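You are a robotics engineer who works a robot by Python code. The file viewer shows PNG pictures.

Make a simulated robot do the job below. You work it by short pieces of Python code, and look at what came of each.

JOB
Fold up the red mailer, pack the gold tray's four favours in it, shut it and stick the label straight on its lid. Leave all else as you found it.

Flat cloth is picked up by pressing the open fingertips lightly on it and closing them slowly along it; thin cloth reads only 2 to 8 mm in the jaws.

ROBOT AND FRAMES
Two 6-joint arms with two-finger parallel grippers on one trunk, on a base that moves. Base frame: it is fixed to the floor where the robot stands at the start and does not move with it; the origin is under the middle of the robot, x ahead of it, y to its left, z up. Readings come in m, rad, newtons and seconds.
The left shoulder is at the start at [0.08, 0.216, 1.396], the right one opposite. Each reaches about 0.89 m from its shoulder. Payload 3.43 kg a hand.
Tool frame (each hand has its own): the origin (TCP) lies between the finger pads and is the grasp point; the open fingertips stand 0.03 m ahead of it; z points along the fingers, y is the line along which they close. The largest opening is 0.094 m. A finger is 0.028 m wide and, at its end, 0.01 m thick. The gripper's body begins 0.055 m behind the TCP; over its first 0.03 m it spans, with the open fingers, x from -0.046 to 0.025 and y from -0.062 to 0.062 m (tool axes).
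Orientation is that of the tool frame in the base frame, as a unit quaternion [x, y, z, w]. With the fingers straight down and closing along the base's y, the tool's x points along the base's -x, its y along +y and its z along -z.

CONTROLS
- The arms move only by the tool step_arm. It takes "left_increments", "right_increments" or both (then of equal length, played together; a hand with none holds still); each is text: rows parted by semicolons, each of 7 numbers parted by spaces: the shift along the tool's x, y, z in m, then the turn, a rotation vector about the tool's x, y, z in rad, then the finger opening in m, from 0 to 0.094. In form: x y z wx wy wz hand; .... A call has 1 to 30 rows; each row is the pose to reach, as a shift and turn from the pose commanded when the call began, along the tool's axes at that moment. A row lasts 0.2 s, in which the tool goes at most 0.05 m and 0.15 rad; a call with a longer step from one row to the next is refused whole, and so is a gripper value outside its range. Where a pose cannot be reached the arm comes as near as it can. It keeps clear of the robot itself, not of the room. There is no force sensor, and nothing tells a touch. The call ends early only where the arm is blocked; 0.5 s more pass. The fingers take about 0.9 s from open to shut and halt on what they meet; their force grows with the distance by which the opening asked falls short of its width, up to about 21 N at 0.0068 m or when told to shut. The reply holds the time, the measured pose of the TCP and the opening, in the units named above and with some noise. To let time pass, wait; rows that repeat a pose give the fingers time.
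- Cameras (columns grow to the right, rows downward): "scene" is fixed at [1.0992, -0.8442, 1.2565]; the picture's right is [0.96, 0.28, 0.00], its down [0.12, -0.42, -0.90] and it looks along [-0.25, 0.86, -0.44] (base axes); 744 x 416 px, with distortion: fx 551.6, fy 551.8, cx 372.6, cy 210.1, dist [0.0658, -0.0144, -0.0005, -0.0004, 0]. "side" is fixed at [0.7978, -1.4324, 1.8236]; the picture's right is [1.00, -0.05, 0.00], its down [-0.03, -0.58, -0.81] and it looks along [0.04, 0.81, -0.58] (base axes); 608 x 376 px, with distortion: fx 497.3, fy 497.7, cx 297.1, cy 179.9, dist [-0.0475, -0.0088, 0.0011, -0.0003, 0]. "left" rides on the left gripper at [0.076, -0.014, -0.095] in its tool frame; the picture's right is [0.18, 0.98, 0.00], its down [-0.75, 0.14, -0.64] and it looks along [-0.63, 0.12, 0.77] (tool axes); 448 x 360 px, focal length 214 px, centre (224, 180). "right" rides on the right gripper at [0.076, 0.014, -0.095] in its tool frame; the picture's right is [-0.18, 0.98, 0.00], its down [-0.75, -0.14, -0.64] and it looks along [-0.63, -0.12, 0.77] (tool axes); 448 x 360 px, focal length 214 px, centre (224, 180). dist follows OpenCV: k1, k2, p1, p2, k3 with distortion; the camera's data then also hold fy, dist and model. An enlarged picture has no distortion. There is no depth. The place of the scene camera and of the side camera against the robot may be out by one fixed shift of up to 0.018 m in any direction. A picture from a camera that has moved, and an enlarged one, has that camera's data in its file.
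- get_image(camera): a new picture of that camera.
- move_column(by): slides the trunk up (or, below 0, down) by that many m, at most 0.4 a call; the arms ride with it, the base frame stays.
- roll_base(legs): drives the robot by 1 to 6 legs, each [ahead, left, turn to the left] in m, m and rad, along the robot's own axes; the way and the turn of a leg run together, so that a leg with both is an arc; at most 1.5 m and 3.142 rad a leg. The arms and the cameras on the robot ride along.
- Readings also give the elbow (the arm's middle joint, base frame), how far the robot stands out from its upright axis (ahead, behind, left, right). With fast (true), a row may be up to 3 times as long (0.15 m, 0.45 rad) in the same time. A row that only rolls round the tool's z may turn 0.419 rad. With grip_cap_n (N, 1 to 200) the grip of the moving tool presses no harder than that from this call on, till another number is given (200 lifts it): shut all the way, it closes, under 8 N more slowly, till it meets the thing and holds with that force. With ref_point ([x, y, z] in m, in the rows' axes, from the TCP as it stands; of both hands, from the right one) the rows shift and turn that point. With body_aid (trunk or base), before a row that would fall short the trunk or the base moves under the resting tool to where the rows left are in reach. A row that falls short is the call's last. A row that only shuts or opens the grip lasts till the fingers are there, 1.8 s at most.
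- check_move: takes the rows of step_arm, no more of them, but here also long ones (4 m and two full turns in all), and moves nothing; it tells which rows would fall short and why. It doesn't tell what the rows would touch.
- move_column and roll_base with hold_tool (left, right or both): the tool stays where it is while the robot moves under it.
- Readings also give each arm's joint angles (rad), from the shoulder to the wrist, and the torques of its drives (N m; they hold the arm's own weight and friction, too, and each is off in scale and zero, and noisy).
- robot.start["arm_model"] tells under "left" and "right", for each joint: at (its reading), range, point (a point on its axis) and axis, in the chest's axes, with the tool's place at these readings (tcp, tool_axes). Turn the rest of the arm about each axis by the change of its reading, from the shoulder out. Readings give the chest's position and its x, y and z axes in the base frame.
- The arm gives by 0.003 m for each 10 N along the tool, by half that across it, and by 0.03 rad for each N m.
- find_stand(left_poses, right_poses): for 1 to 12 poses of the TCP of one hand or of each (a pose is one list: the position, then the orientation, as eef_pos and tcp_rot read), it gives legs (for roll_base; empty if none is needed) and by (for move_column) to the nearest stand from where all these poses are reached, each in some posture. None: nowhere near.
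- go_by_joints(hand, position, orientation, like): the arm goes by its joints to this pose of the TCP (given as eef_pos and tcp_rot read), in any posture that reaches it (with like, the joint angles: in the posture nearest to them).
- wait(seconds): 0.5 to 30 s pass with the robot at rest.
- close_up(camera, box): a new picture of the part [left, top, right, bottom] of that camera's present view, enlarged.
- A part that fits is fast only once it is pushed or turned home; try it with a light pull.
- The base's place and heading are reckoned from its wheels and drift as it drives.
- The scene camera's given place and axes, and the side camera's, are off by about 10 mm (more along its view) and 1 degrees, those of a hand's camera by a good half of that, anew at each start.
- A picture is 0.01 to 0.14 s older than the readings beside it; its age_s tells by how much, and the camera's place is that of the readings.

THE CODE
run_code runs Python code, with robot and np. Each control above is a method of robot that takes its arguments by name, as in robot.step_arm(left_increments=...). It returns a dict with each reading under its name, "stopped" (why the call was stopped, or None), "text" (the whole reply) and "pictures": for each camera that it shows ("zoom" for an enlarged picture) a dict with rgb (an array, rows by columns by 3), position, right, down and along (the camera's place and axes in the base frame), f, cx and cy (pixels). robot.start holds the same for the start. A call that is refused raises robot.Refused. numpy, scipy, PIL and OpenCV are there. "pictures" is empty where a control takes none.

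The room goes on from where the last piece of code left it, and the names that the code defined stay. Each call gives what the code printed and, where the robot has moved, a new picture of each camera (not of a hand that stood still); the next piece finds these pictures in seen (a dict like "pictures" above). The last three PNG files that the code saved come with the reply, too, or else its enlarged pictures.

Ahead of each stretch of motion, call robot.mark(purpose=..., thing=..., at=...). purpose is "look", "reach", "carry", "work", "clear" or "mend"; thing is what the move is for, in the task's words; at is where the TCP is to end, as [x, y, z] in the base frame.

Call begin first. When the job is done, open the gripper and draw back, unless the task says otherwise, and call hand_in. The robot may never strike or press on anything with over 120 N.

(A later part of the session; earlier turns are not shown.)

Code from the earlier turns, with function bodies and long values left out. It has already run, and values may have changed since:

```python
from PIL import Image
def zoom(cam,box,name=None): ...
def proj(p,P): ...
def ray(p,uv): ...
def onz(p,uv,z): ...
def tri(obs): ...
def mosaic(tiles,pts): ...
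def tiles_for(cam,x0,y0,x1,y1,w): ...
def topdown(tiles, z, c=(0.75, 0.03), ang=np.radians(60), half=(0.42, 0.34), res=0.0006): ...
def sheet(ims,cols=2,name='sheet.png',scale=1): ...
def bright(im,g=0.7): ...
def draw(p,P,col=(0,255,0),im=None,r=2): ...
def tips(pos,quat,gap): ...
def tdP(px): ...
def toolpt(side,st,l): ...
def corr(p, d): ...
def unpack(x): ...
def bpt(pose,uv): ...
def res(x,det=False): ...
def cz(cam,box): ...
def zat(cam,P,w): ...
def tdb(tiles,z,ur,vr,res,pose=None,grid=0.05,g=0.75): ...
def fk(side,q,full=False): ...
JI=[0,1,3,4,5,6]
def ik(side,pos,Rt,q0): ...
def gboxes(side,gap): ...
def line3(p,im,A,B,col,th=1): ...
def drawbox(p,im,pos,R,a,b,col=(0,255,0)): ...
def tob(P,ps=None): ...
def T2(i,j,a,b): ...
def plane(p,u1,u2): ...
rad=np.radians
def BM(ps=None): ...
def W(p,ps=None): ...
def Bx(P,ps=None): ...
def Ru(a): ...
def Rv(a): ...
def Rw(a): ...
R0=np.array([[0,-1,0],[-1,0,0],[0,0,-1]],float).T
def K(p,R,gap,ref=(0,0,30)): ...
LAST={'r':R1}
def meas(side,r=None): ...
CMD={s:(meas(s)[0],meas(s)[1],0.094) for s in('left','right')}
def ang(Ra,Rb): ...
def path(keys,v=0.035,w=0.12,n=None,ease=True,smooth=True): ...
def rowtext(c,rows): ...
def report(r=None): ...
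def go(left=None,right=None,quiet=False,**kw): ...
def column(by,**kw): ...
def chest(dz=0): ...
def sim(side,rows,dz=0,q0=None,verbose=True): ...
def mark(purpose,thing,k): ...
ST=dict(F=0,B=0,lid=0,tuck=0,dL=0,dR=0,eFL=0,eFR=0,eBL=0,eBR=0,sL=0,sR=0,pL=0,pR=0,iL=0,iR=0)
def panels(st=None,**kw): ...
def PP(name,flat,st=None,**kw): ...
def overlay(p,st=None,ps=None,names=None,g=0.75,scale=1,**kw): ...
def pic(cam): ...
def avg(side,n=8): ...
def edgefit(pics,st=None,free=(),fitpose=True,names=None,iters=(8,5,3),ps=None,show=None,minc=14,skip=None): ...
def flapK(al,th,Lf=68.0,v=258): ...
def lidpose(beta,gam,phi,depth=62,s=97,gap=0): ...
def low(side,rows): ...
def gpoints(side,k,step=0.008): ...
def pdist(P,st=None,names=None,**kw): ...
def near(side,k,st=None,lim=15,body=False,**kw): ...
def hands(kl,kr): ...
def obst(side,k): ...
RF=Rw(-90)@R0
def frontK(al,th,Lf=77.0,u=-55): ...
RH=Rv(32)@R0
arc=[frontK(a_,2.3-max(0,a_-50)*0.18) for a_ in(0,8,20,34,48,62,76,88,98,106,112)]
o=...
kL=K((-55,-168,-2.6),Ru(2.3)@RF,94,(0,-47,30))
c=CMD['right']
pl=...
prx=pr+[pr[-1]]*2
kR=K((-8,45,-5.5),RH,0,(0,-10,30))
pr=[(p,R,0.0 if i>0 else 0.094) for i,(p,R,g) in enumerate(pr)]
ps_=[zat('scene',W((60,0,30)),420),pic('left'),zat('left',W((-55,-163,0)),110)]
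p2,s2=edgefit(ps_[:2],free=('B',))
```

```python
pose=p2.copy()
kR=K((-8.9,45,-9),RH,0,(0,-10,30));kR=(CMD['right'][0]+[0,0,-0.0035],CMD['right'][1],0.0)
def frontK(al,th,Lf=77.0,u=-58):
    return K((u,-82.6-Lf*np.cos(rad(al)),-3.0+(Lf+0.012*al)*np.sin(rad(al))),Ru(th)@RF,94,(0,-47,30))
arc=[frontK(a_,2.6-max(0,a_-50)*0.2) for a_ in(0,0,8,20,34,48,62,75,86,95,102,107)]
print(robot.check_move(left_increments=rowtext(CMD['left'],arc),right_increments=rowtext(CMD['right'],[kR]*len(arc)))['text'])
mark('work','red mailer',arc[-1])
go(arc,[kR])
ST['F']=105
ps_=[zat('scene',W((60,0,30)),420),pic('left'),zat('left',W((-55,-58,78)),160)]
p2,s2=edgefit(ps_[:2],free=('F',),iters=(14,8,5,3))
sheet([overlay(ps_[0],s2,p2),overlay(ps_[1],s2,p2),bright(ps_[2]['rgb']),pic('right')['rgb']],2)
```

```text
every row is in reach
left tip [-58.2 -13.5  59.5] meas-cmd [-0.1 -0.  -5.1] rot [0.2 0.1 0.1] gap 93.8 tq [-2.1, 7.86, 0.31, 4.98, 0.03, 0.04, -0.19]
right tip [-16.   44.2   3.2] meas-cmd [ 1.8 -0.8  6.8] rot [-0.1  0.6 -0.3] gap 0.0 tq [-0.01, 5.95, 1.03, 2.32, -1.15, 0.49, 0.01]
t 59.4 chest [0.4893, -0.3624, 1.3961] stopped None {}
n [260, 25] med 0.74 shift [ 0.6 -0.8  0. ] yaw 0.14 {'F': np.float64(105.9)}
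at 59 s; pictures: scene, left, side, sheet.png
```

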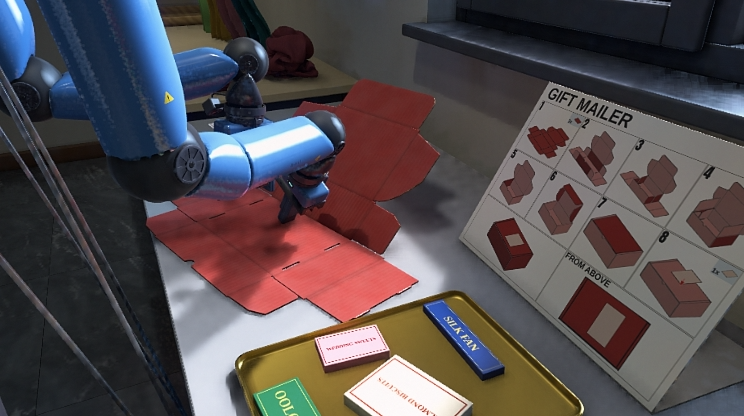

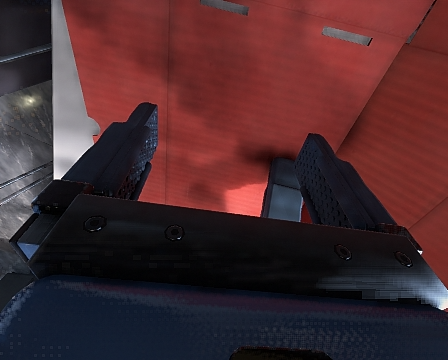

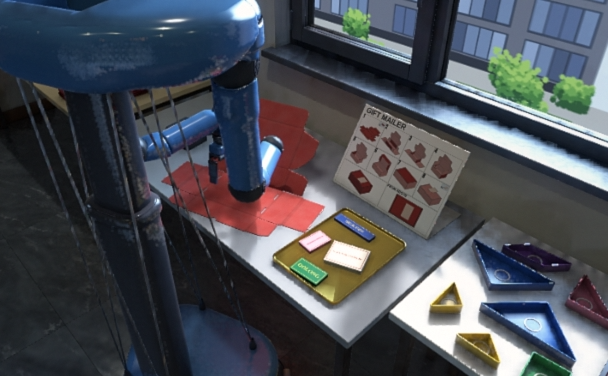

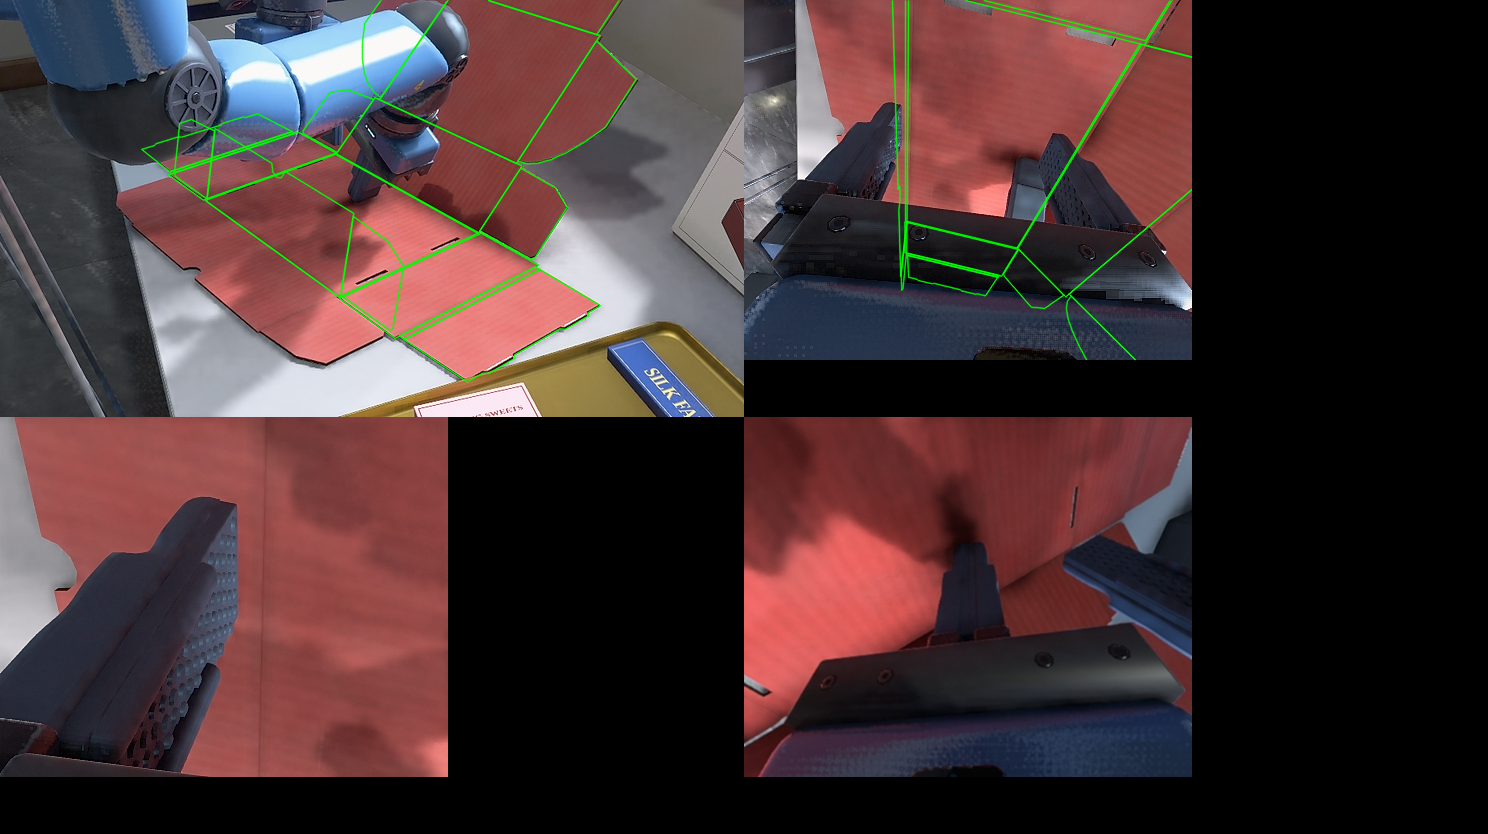

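```python
ST['F']=0
def jac(side,r=None):
    r=LAST['r'] if r is None else r
    q=np.array(r[side+'_joint angles']);A=np.array(r['chest axes']).T;p0,R0_=fk(side,q);J=[]
    for i in JI:
        qq=q.copy();qq[i]+=1e-4;p,R=fk(side,qq)
        J.append(BM().T@A@((p+R@[0,0,0.03])-(p0+R0_@[0,0,0.03]))/1e-4)
    return np.array(J)
def dforce(side,r0,r1):
    "change of the force the hand exerts (box axes), from the drives' torques"
    dt=(np.array(r1[side+'_joint torques'])-np.array(r0[side+'_joint torques']))[JI]
    w=np.array([1,0.7,1.3,2,2.5,1.]);return np.linalg.lstsq(jac(side,r1)*w[:,None],dt*w,rcond=None)[0].round(1)
kh=K((-58,-168,9),Ru(4)@RF,94,(0,-47,30))
pl=path([CMD['left'],K((-58,-140,50),Ru(2)@RF,94,(0,-47,30)),kh],n=6)
mark('mend','red mailer',kh)
rA=go(pl)
k0=K((-58,-166,-0.5),Ru(4)@RF,94,(0,-47,30));k1=K((-58,-156,-0.5),Ru(4)@RF,94,(0,-47,30))
rB=go([k0,k0,k1,k1]);print(dforce('left',rA,rB),dforce('right',rA,rB))
Image.fromarray(bright(zat('left',W((-58,-163,0)),90)['rgb'],0.6)).save('a.png')
```

```text
left tip [ -58.1 -124.1    7.9] meas-cmd [ 0.  -3.  -4.4] rot [-0.   0.1  0.3] gap 93.8 tq [-1.16, 1.72, 0.56, 5.26, -0.04, 0.05, -0.28]
right tip [-16.1  44.2   3.2] meas-cmd [ 1.7 -0.9  6.8] rot [-0.1  0.6 -0.3] gap 0.0 tq [-0.02, 5.32, 0.8, 2.42, -1.11, 0.47, 0.06]
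t 61.3 chest [0.4892, -0.3624, 1.3961] stopped None {}
left tip [ -59.  -111.7    0.8] meas-cmd [-0.9 -2.3 -2. ] rot [-0.7  0.1  0. ] gap 94.3 tq [-0.07, 5.13, 0.13, 5.78, -0.89, 1.36, -0.24]
right tip [-16.   44.3   3.3] meas-cmd [ 1.8 -0.8  6.9] rot [ 0.   0.6 -0.3] gap 0.0 tq [-0.15, 4.35, 0.82, 2.66, -1.07, 0.28, 0.17]
t 62.2 chest [0.4876, -0.3637, 1.3957] stopped None {}
[ 0.6  7.1 -3.2] [ 0.7 -1.2  1.1]
at 62 s; pictures: scene, left, side, a.png
```

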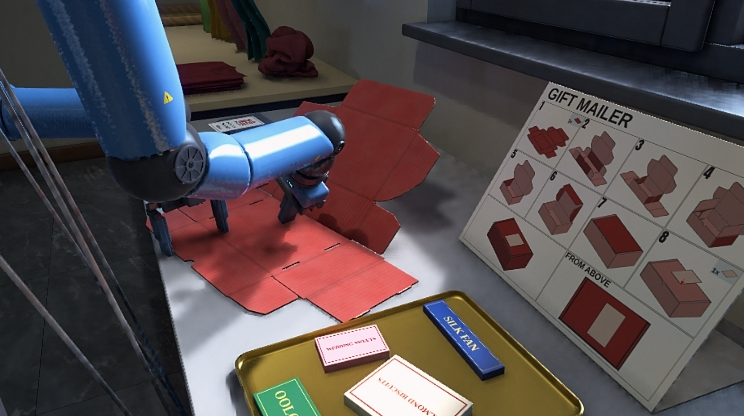

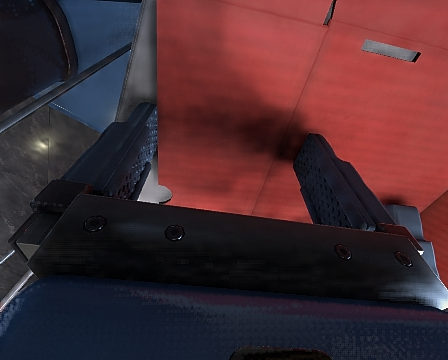

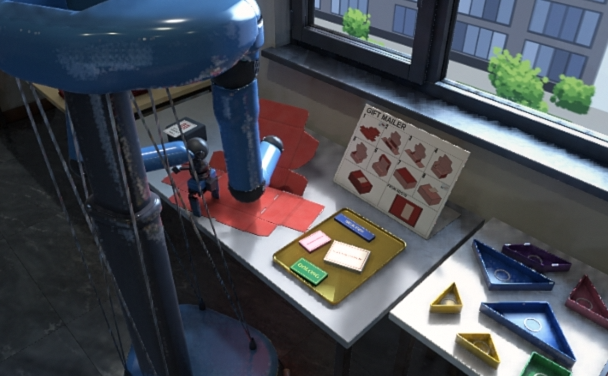

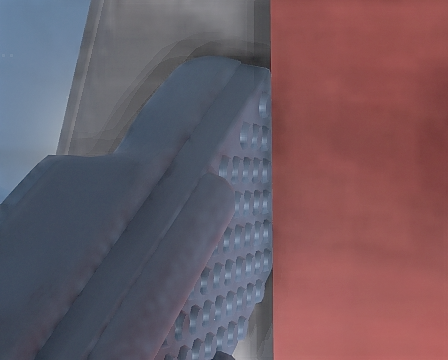

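```python
def frontK(al,th,u=-58):
    Lf=75.0+min(al,90)*0.028
    return K((u,-79.2-Lf*np.cos(rad(al)),1.5+Lf*np.sin(rad(al))),Ru(th)@RF,94,(0,-47,30))
arc=[frontK(a_,4-max(0,a_-50)*0.2) for a_ in(0,8,20,34,48,62,75,86,95,102,106)]
print(robot.check_move(left_increments=rowtext(CMD['left'],arc))['text'])
mark('work','red mailer',arc[-1])
rC=go(arc)
ST['F']=105
ps_=[zat('scene',W((60,0,30)),420),pic('left'),zat('left',W((-55,-58,78)),160)]
p2,s2=edgefit(ps_[:2],free=('F',),iters=(14,8,5,3))
sheet([overlay(ps_[0],s2,p2),overlay(ps_[1],s2,p2),bright(ps_[2]['rgb']),pic('right')['rgb']],2)
```

```text
every row is in reach
left tip [-56.9 -11.2  67.8] meas-cmd [ 1.3 -0.1 -2.3] rot [ 0.1  0.3 -0. ] gap 93.4 tq [-1.44, 8.31, 0.22, 5.36, 0.04, 0.01, -0.24]
right tip [-16.3  46.6   4.9] meas-cmd [1.5 1.4 8.5] rot [ 0.3  0.5 -0.3] gap 0.0 tq [-0.95, 2.48, 1.02, 1.53, -0.52, -0.61, 0.14]
t 65.5 chest [0.4902, -0.3621, 1.3963] stopped None {}
n [253, 27] med 0.5 shift [-0.2  4.7  0. ] yaw -0.60 {'F': np.float64(103.4)}
at 66 s; pictures: scene, left, side, sheet.png
```

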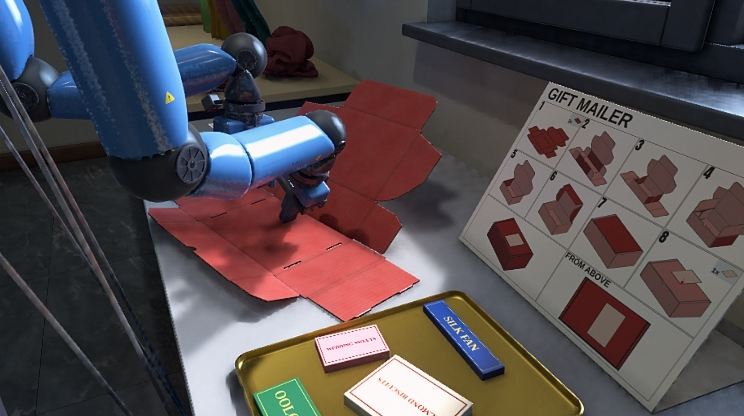

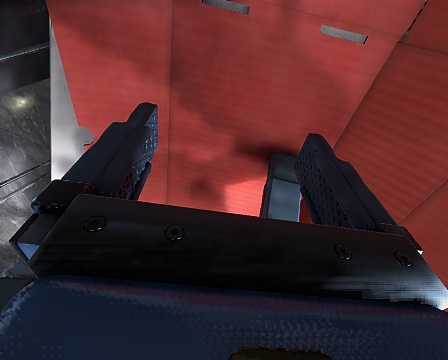

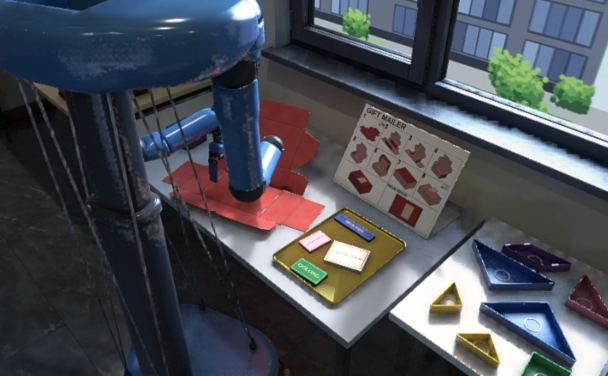

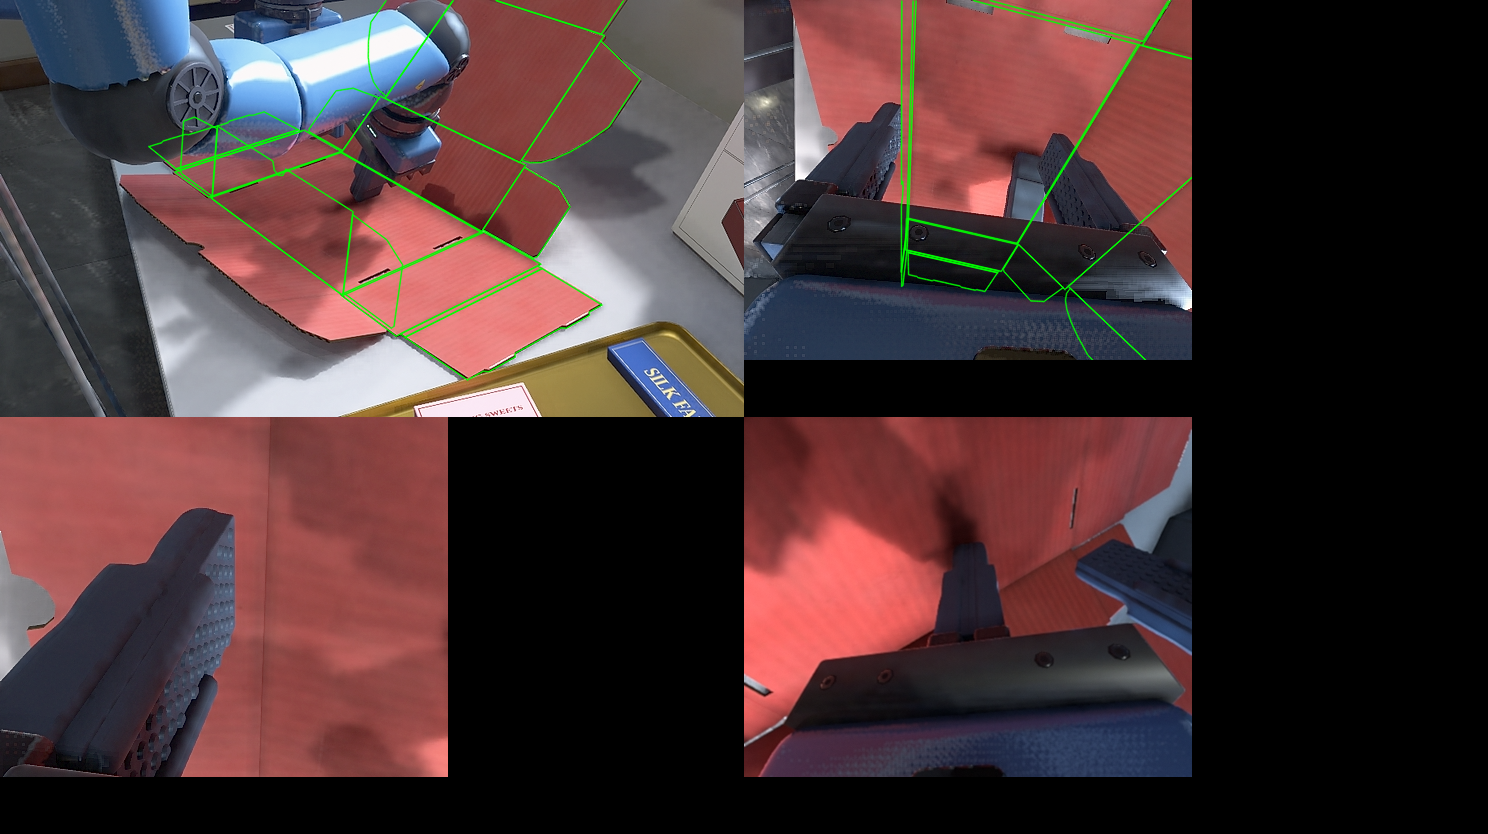

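```python
p2,s2=edgefit(ps_[:2],dict(ST,F=17),free=('F',),ps=p2,iters=(10,6,3))
pose=p2.copy();ST['F']=s2['F']
def fpush(r_,al,th,u=-58,gap=94): return K((u,-82.1-r_*np.cos(rad(al)),-1.5+3+r_*np.sin(rad(al))),Ru(th)@RF,gap,(0,-gap/2,30))
keys=[CMD['left'],fpush(92,50,12),fpush(96,22,28),fpush(90,6,36),fpush(79,7,36),fpush(74,18,36),fpush(68,35,35),fpush(63,55,32),fpush(61,75,27),fpush(61,92,22),fpush(61,102,20)]
pl=path(keys,v=0.022,w=0.12)
sim('left',pl);print(min(hands(k,meas('right')) for k in pl),[low('left',[k]) for k in pl[4:12]])
print(robot.check_move(left_increments=rowtext(CMD['left'],pl))['text'])
mark('work','red mailer',pl[-1])
rD=go(pl)
ST['F']=105
ps_=[zat('scene',W((60,0,30)),420),pic('left'),zat('scene',W((150,-70,40)),160)]
p2,s2=edgefit(ps_,free=('F',),iters=(14,8,5,3))
sheet([overlay(p,s2,p2) for p in ps_]+[pic('right')['rgb']],2)
```

```text
n [334, 29] med 0.45 shift [-0.2  4.2  0. ] yaw -0.35 {'F': np.float64(17.3)}
left 16 rows maxerr 0.0000 minmargin 0.13 maxdq 0.24 lowest elbow [-203. -318.  270.] q end [-0.65 -0.27  0.    2.03 -0.19 -1.47 -0.98]
31 [np.float64(71.0), np.float64(62.6), np.float64(44.9), np.float64(22.3), np.float64(5.1), np.float64(19.4), np.float64(35.0), np.float64(46.2)]
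left hand would fall short: row 8, 9, 10, 11 (row 8: the arm would meet the robot's body; short by 0.014 m and 0.07 rad; another posture of the arm reaches the last pose; with body_aid the robot looks for a place from which the rows are in reach)
left tip [ -57.4 -125.3   57.6] meas-cmd [   0.5 -103.3  -21. ] rot [ 6.7 -0.1 -0.1] gap 93.4 tq [-1.09, -0.7, 0.25, 5.84, -0.36, 0.37, -0.26]
right tip [-16.4  42.2   4.9] meas-cmd [1.4 1.4 8.5] rot [ 0.3  0.5 -0.3] gap 0.0 tq [-1.02, 2.49, 0.85, 1.73, -0.53, -0.43, 0.18]
t 67.5 chest [0.49, -0.362, 1.3963] stopped None {}
n [271, 86, 85] med 0.55 shift [0.1 0.2 0. ] yaw -0.22 {'F': np.float64(99.6)}
at 67 s; pictures: scene, left, side, sheet.png
```

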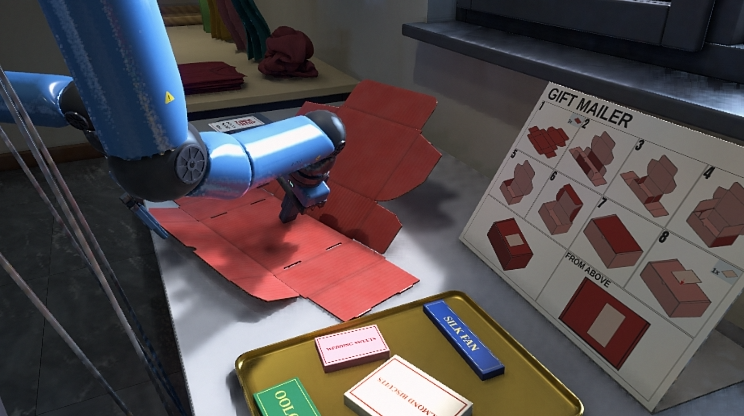

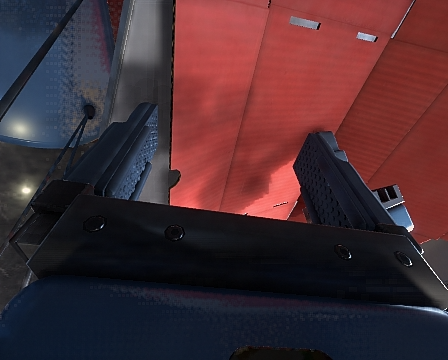

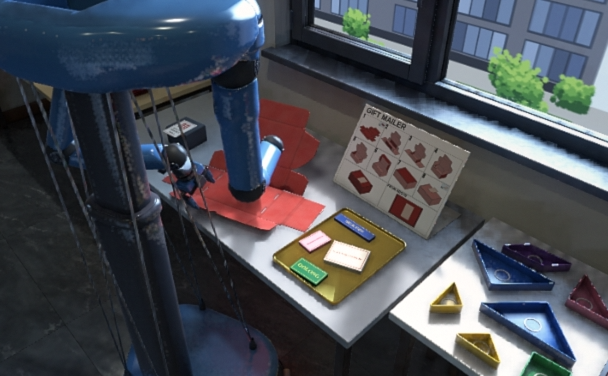

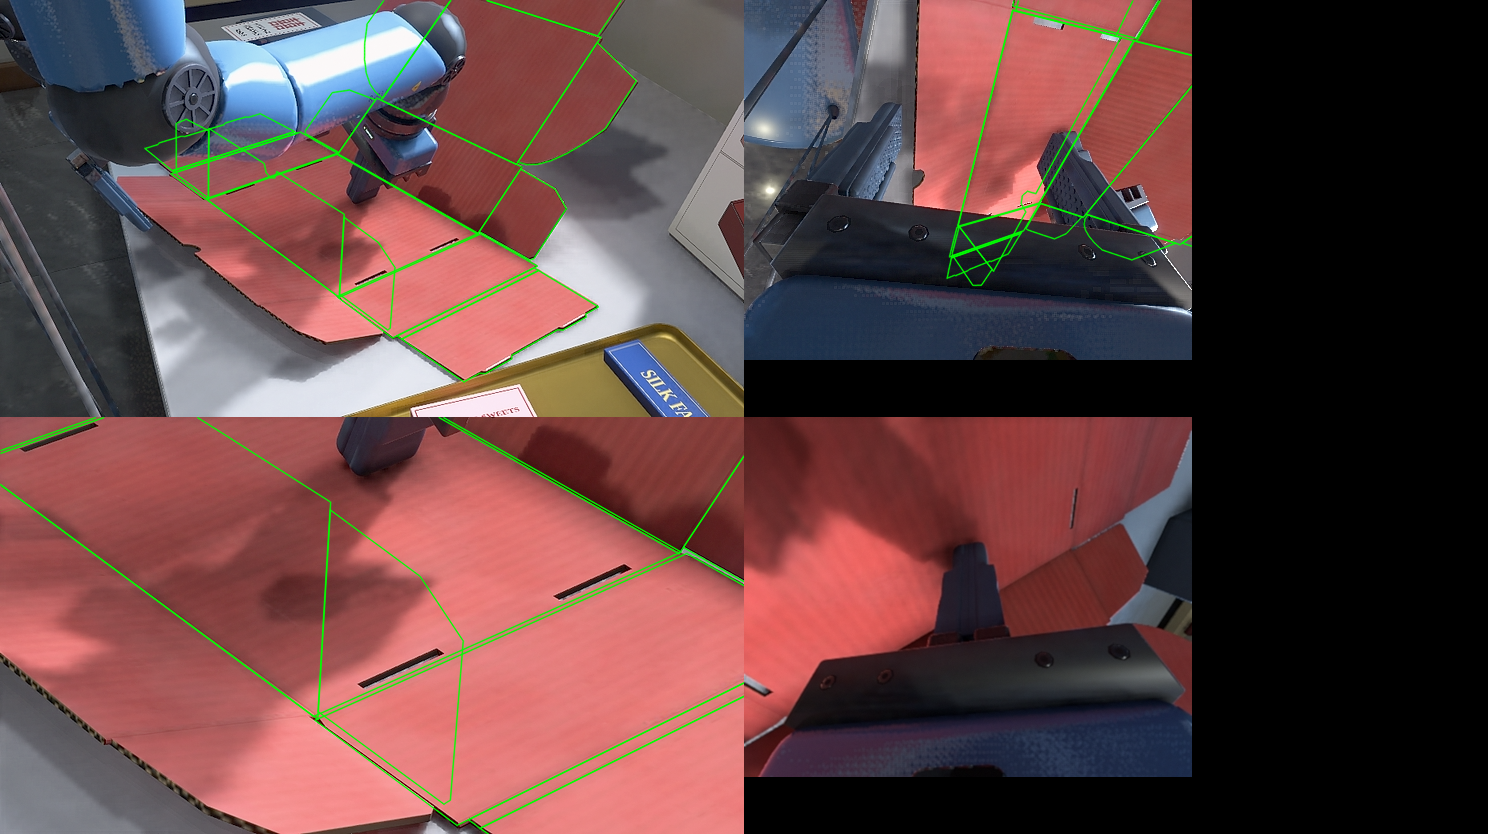

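```python
print(rD['text'])
o=sim('left',pl,verbose=False)
for i in(5,6,7,8,9,10,11,12): print(i+1,o[i]['q'].round(2),o[i]['elbow'].round(),o[i]['wrist'].round(),(Bx(meas('left')[0])-Bx(pl[i][0])).round(1))
print(robot.check_move(left_increments='0 0 0 0 0 0 0.094')['text'])
```

```text
time_s: 67.5
left_eef_pos: [0.5551, -0.1116, 0.8471]
left_tcp_rot: [0.263, 0.937, 0.222, 0.063]
left_finger_gap: 0.0934
left_joint angles: [-1.084, -0.52, 0.0, 2.103, -0.405, -1.351, -0.501]
left_joint torques: [-1.09, -0.7, 0.25, 5.84, -0.36, 0.37, -0.26]
left_elbow: [0.1862, -0.1873, 1.0642]
left hand out of reach, approached as far as the arm can: row 8 (row 8: the arm would meet the robot's body; short by 0.014 m and 0.07 rad)
right_eef_pos: [0.6979, 0.0135, 0.7929]
right_tcp_rot: [-0.474, 0.835, 0.245, -0.136]
right_finger_gap: 0.0
right_joint angles: [-0.283, 0.026, 0.0, 1.44, 0.553, -1.3, 0.225]
right_joint torques: [-1.02, 2.49, 0.85, 1.73, -0.53, -0.43, 0.18]
right_elbow: [0.7275, -0.3484, 1.0374]
left joints allow a turn about the tool's z of: [2.443, -3.491]
trunk travel left (down, up): [-0.727, 0.113]
robot x, y, heading: [0.4916, -0.3631, 1.079]
stands out: [0.474, 0.383, 0.421, 0.328]
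chest position: [0.49, -0.362, 1.3963]
chest axes: [[0.4723, 0.8814, 0.0007], [-0.8814, 0.4723, 0.0001], [-0.0002, -0.0007, 1.0]]
6 [-0.85 -0.43  0.    2.16 -0.21 -1.53 -0.79] [-285. -400.  288.] [ -58. -175.  304.] [  0.6 -22.8 -23.4]
7 [-1.02 -0.51  0.    2.14 -0.34 -1.4  -0.59] [-321. -400.  299.] [ -58. -218.  283.] [  0.6  -3.2 -10.9]
8 [-1.2  -0.55  0.    2.07 -0.5  -1.32 -0.35] [-345. -383.  305.] [ -58. -252.  253.] [0.5 8.5 7.2]
9 [-1.28 -0.55  0.    1.99 -0.62 -1.27 -0.2 ] [-351. -371.  305.] [ -58. -267.  229.] [ 0.5  7.7 21.5]
10 [-1.19 -0.54  0.    2.04 -0.59 -1.26 -0.31] [-343. -383.  304.] [ -58. -252.  243.] [ 0.5 -7.4  7.2]
11 [-1.1  -0.52  0.    2.08 -0.54 -1.27 -0.44] [-332. -394.  301.] [ -58. -234.  260.] [  0.5 -22.6  -7.8]
12 [-0.98 -0.49  0.    2.11 -0.46 -1.28 -0.59] [-312. -401.  296.] [ -58. -208.  275.] [  0.5 -40.6 -17.7]
13 [-0.86 -0.44  0.    2.11 -0.37 -1.33 -0.74] [-289. -401.  290.] [ -58. -180.  286.] [  0.5 -58.8 -22.9]
every row is in reach
at 67 s; pictures: scene, side
```

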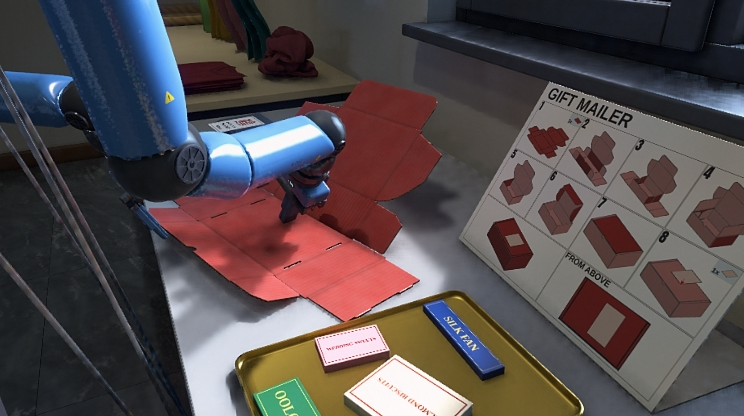

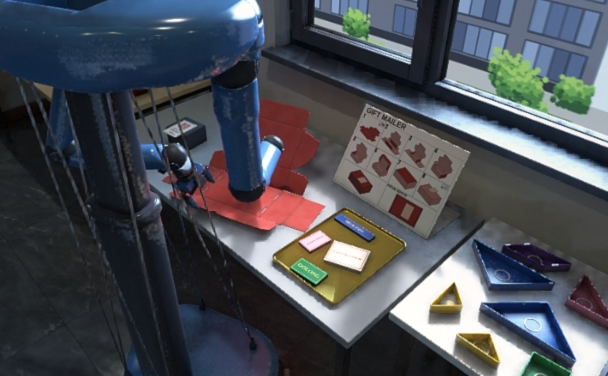

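```python
def resync(side,dz=0.001):
    m=meas(side);CMD[side]=(m[0]+[0,0,dz],m[1],CMD[side][2])
def check(left=None,right=None,**kw):
    n=max(len(left or []),len(right or []))
    rows={s:(list(x)+[x[-1]]*(n-len(x))) for s,x in(('left',left),('right',right)) if x}
    idx=np.unique(np.round(np.linspace(0,n-1,min(n,30))).astype(int))
    t=robot.check_move(**{s+'_increments':rowtext(CMD[s],[x[i] for i in idx]) for s,x in rows.items()},**kw)['text']
    if 'every row is in reach' not in t: print('CHECK:',t);return False
    return True
_go=go
def go(left=None,right=None,quiet=False,**kw):
    if not check(left,right): raise RuntimeError('path not in reach; nothing moved')
    r=_go(left,right,quiet,**kw)
    if 'out of reach' in r['text'] or r['stopped']: print('!!!',r['text']);raise RuntimeError('fell short')
    return r
resync('left')
keys=[CMD['left'],fpush(87,7,22),fpush(81,8,23),fpush(78,18,24),fpush(73,35,27),fpush(65,55,28),fpush(61,75,25),fpush(61,92,22),fpush(61,102,20)]
pl=path(keys,v=0.018,w=0.12)
sim('left',pl);print([low('left',[k]) for k in pl[:6]])
mark('work','red mailer',pl[-1])
rD=go(pl)
ST['F']=105
ps_=[zat('scene',W((60,0,30)),420),pic('left'),zat('scene',W((150,-70,40)),160)]
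p2,s2=edgefit(ps_,free=('F',),iters=(14,8,5,3))
sheet([overlay(p,s2,p2) for p in ps_]+[pic('right')['rgb']],2)
```

```text
left 10 rows maxerr 0.0000 minmargin 0.45 maxdq 0.10 lowest elbow [-238. -369.  275.] q end [-0.65 -0.27  0.    2.03 -0.19 -1.47 -0.98]
[np.float64(16.7), np.float64(8.3), np.float64(14.1), np.float64(30.0), np.float64(42.1), np.float64(49.8)]
left tip [-60.8 -24.5  76.5] meas-cmd [-2.8  0.9 -0.7] rot [-0.3  0.1 -0. ] gap 93.4 tq [-1.52, 3.57, 0.05, 5.16, -0.24, 0.5, -0.22]
right tip [-16.4  42.3   4.9] meas-cmd [1.4 1.4 8.5] rot [ 0.3  0.7 -0.4] gap 0.0 tq [-0.83, 2.6, 0.75, 1.59, -0.62, -0.54, 0.05]
t 69.8 chest [0.4904, -0.362, 1.3963] stopped None {}
n [277, 42, 81] med 0.55 shift [0.5 0.2 0. ] yaw -0.22 {'F': np.float64(99.2)}
at 70 s; pictures: scene, left, side, sheet.png
```

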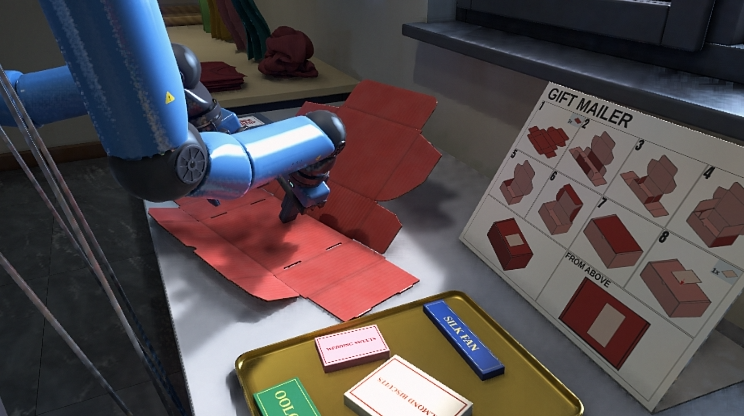

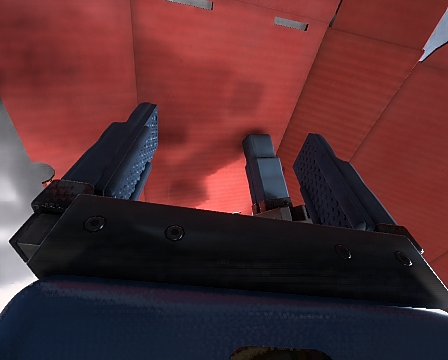

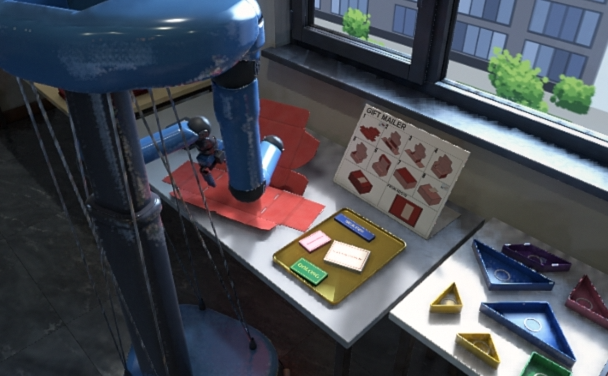

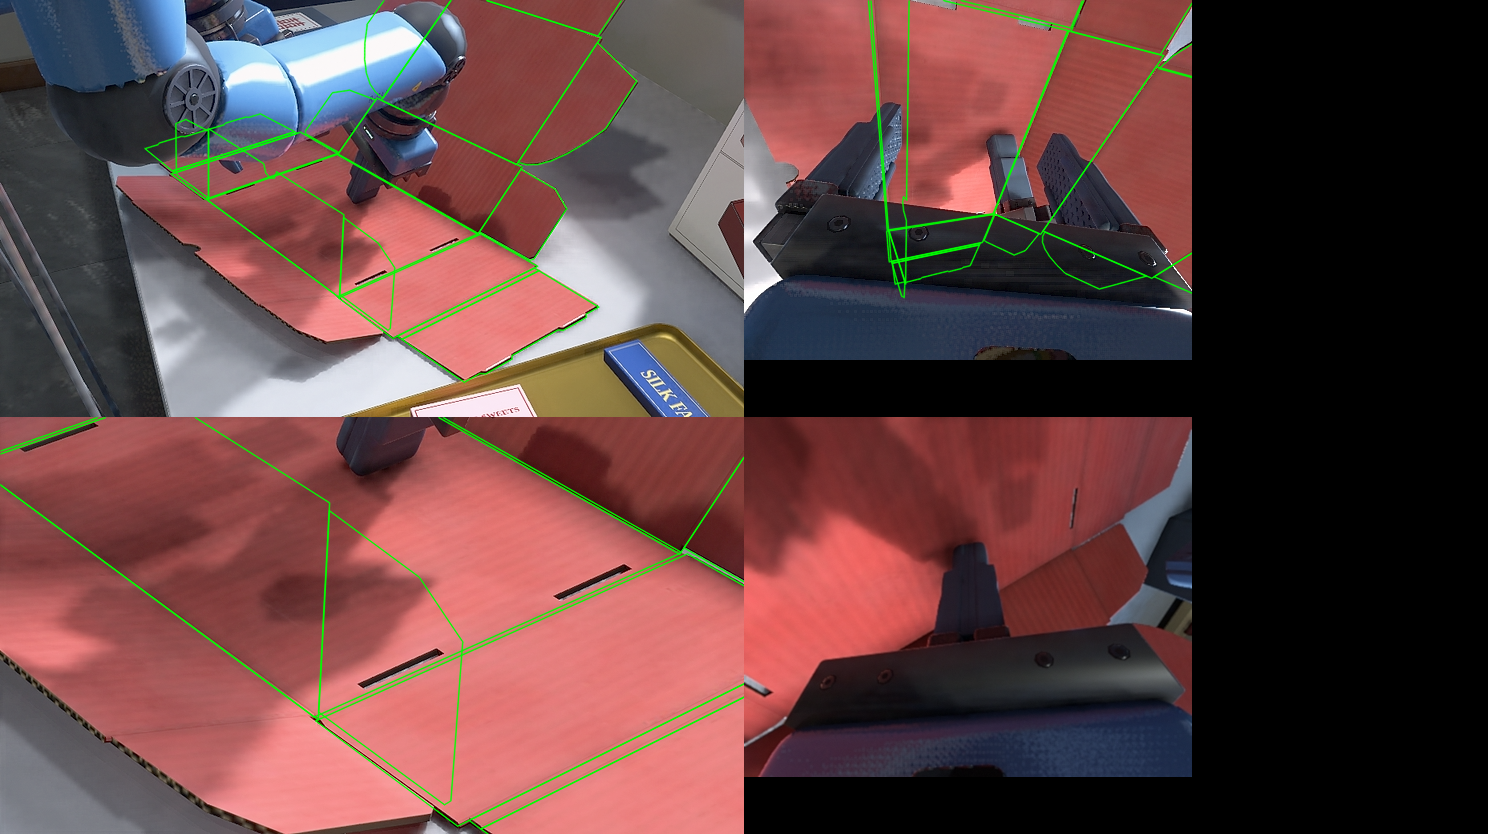

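```python
def fp2(v,w,th,u=-58,gap=94): return K((u,v,w),Ru(th)@RF,gap,(0,-gap/2,30))
keys=[CMD['left'],fp2(-150,52,20),fp2(-168,25,21),fp2(-167,5,22)]
pl=path(keys,v=0.028)+[fp2(-160,4.5,23),fp2(-156,4.5,24)]
mark('mend','red mailer',pl[-1])
rD=go(pl)
ST['F']=17.3
sheet([bright(zat('scene',W((-58,-155,15)),110)['rgb'],0.6),bright(zat('left',W((-58,-158,15)),130)['rgb'],0.6)])
```

```text
left tip [ -58.7 -113.9   22.3] meas-cmd [-0.5 -0.8 -1.2] rot [-0.2  0.2  0.2] gap 93.4 tq [-1.57, -0.01, 0.31, 5.28, -0.37, 0.23, -0.2]
right tip [-16.4  42.2   4.9] meas-cmd [1.4 1.4 8.5] rot [ 0.3  0.5 -0.3] gap 0.0 tq [-0.82, 2.2, 0.76, 1.8, -0.62, -0.63, 0.14]
t 71.7 chest [0.49, -0.3621, 1.3963] stopped None {}
at 72 s; pictures: scene, left, side, sheet.png
```

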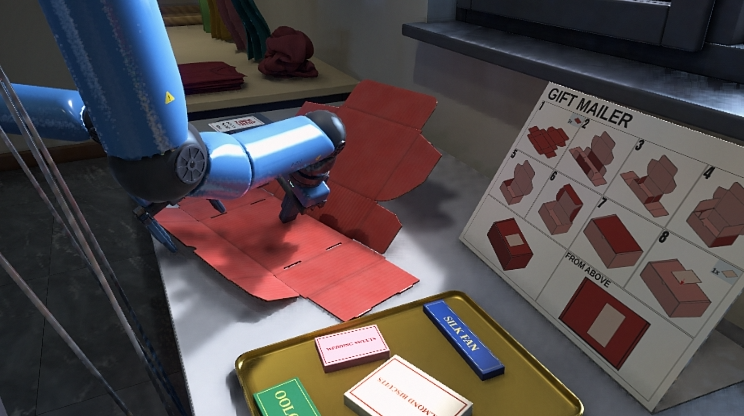

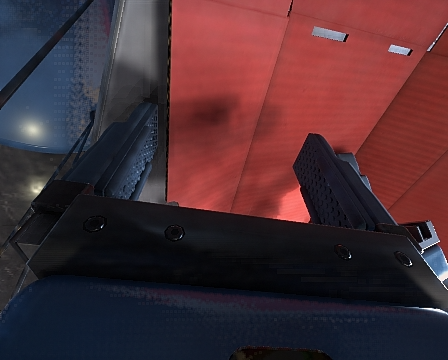

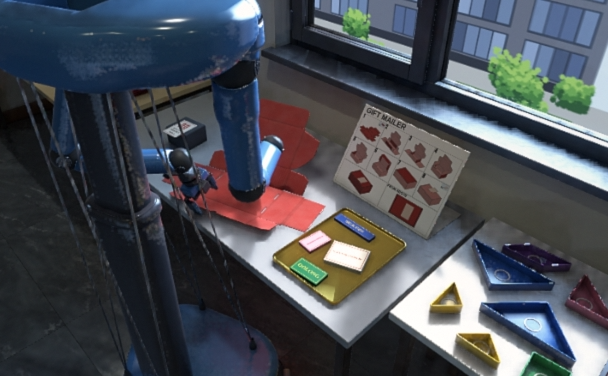

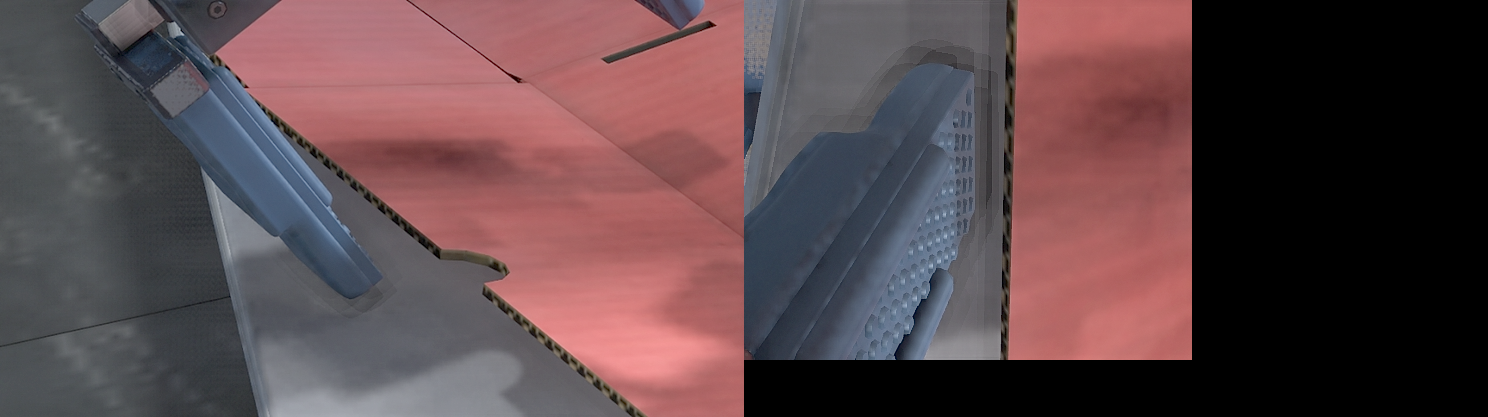

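```python
def fedge(al,th,d):
    a=rad(al);t=rad(th)
    if al+th<90: p=np.array([-82.1-80.7*np.cos(a),-1.5+80.7*np.sin(a)])+d*np.array([np.sin(t),-np.cos(t)])+2*np.array([-np.sin(a),-np.cos(a)])
    else: p=np.array([-82.1-(80.7-d)*np.cos(a),-1.5+(80.7-d)*np.sin(a)])+2*np.array([-np.sin(a),-np.cos(a)])
    return fp2(p[0],p[1]+1,th)
pl=[fedge(*x) for x in((19,24,19),(25,25,19),(35,26,19),(48,26,19),(62,25,20),(76,24,20),(89,22,20),(99,21,20),(105,20,20))]
mark('work','red mailer',pl[-1])
rE=go(pl)
ST['F']=105
ps_=[zat('scene',W((60,0,30)),420),pic('left'),zat('scene',W((150,-70,40)),160)]
p2,s2=edgefit(ps_,free=('F',),iters=(14,8,5,3))
sheet([overlay(p,s2,p2) for p in ps_]+[pic('right')['rgb']],2)
```

```text
left tip [-59.9 -25.4  74.2] meas-cmd [-1.9 -0.7 -0.3] rot [-1.   0.   0.1] gap 94.0 tq [-0.51, 4.72, 0.45, 5.44, -0.68, 0.99, -0.3]
right tip [-16.5  42.2   4.9] meas-cmd [1.3 1.3 8.5] rot [ 0.3  0.6 -0.4] gap 0.0 tq [-0.93, 1.66, 0.88, 2.11, -0.61, -0.79, 0.16]
t 74.2 chest [0.49, -0.3628, 1.3956] stopped None {}
n [409, 58, 172] med 0.56 shift [0.3 0.  0. ] yaw -0.12 {'F': np.float64(102.9)}
at 74 s; pictures: scene, left, side, sheet.png
```

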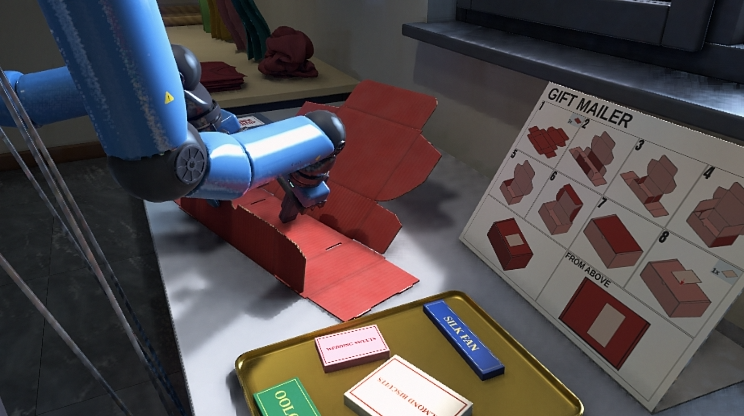

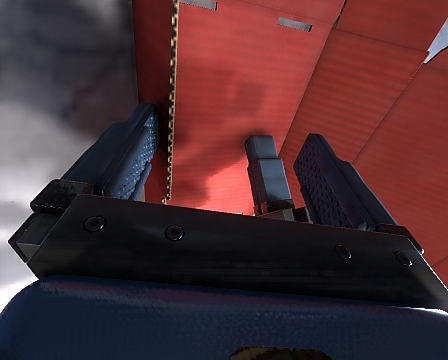

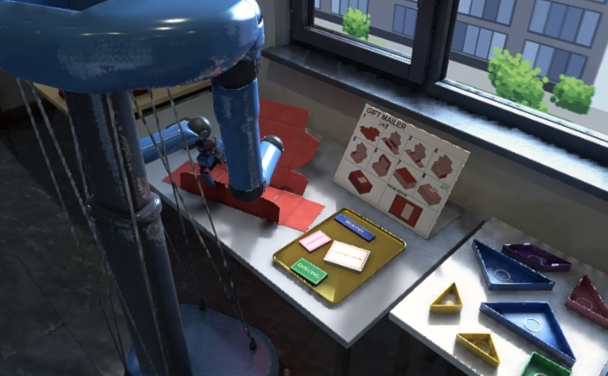

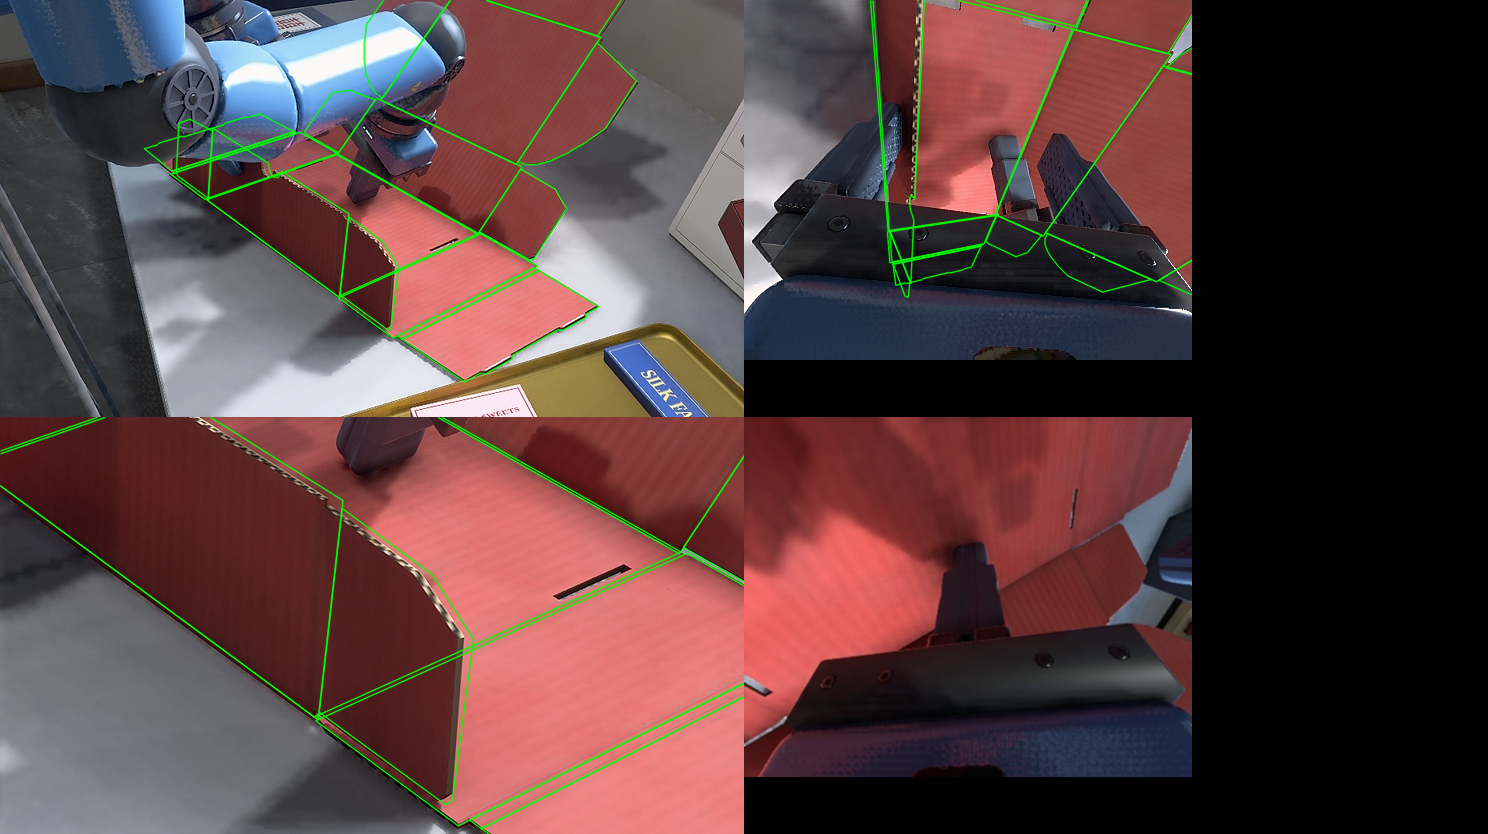

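```python
out=[]
for tgt in(112,119):
    r_=go([fedge(tgt-3,20,20),fedge(tgt,20,20)],quiet=True)
    f=dforce('left',rE,r_)
    ST['F']=tgt-4
    ps_=[zat('scene',W((60,0,30)),420),pic('left'),zat('scene',W((150,-70,40)),160)]
    p2,s2=edgefit(ps_,free=('F',),iters=(8,5,3));print(tgt,'extra force',f);report()
    if np.linalg.norm(f)>4: break
sheet([overlay(p,s2,p2) for p in ps_]+[bright(ps_[2]['rgb'])],2)
```

```text
n [414, 33, 200] med 0.55 shift [ 0.4 -1.   0. ] yaw 0.23 {'F': np.float64(107.8)}
112 extra force [2.8 0.3 0.1]
left tip [-59.4 -18.9  72.8] meas-cmd [-1.2 -1.3  0.4] rot [-1.   0.4  0. ] gap 94.0 tq [-1.44, 6.0, 0.67, 5.77, -0.22, 1.36, -0.19]
right tip [-16.6  42.2   4.9] meas-cmd [1.2 1.3 8.5] rot [ 0.4  0.5 -0.4] gap 0.0 tq [-1.07, 1.94, 0.98, 1.84, -0.43, -0.69, 0.14]
t 74.8 chest [0.4898, -0.3624, 1.3957] stopped None {}
n [390, 49, 189] med 0.51 shift [ 0.  -0.2  0. ] yaw -0.02 {'F': np.float64(118.9)}
119 extra force [ 1.8  0.5 -0.7]
left tip [-59.4 -12.7  69.4] meas-cmd [-1.3 -2.  -0. ] rot [-1.   0.3  0.1] gap 94.0 tq [-1.39, 5.72, 0.39, 5.34, -0.5, 1.2, -0.22]
right tip [-16.5  42.3   4.9] meas-cmd [1.3 1.3 8.5] rot [ 0.4  0.6 -0.4] gap 0.0 tq [-0.85, 2.2, 0.93, 1.94, -0.56, -0.76, 0.11]
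t 75.7 chest [0.4899, -0.3627, 1.3957] stopped None {}
at 76 s; pictures: scene, left, side, sheet.png
```

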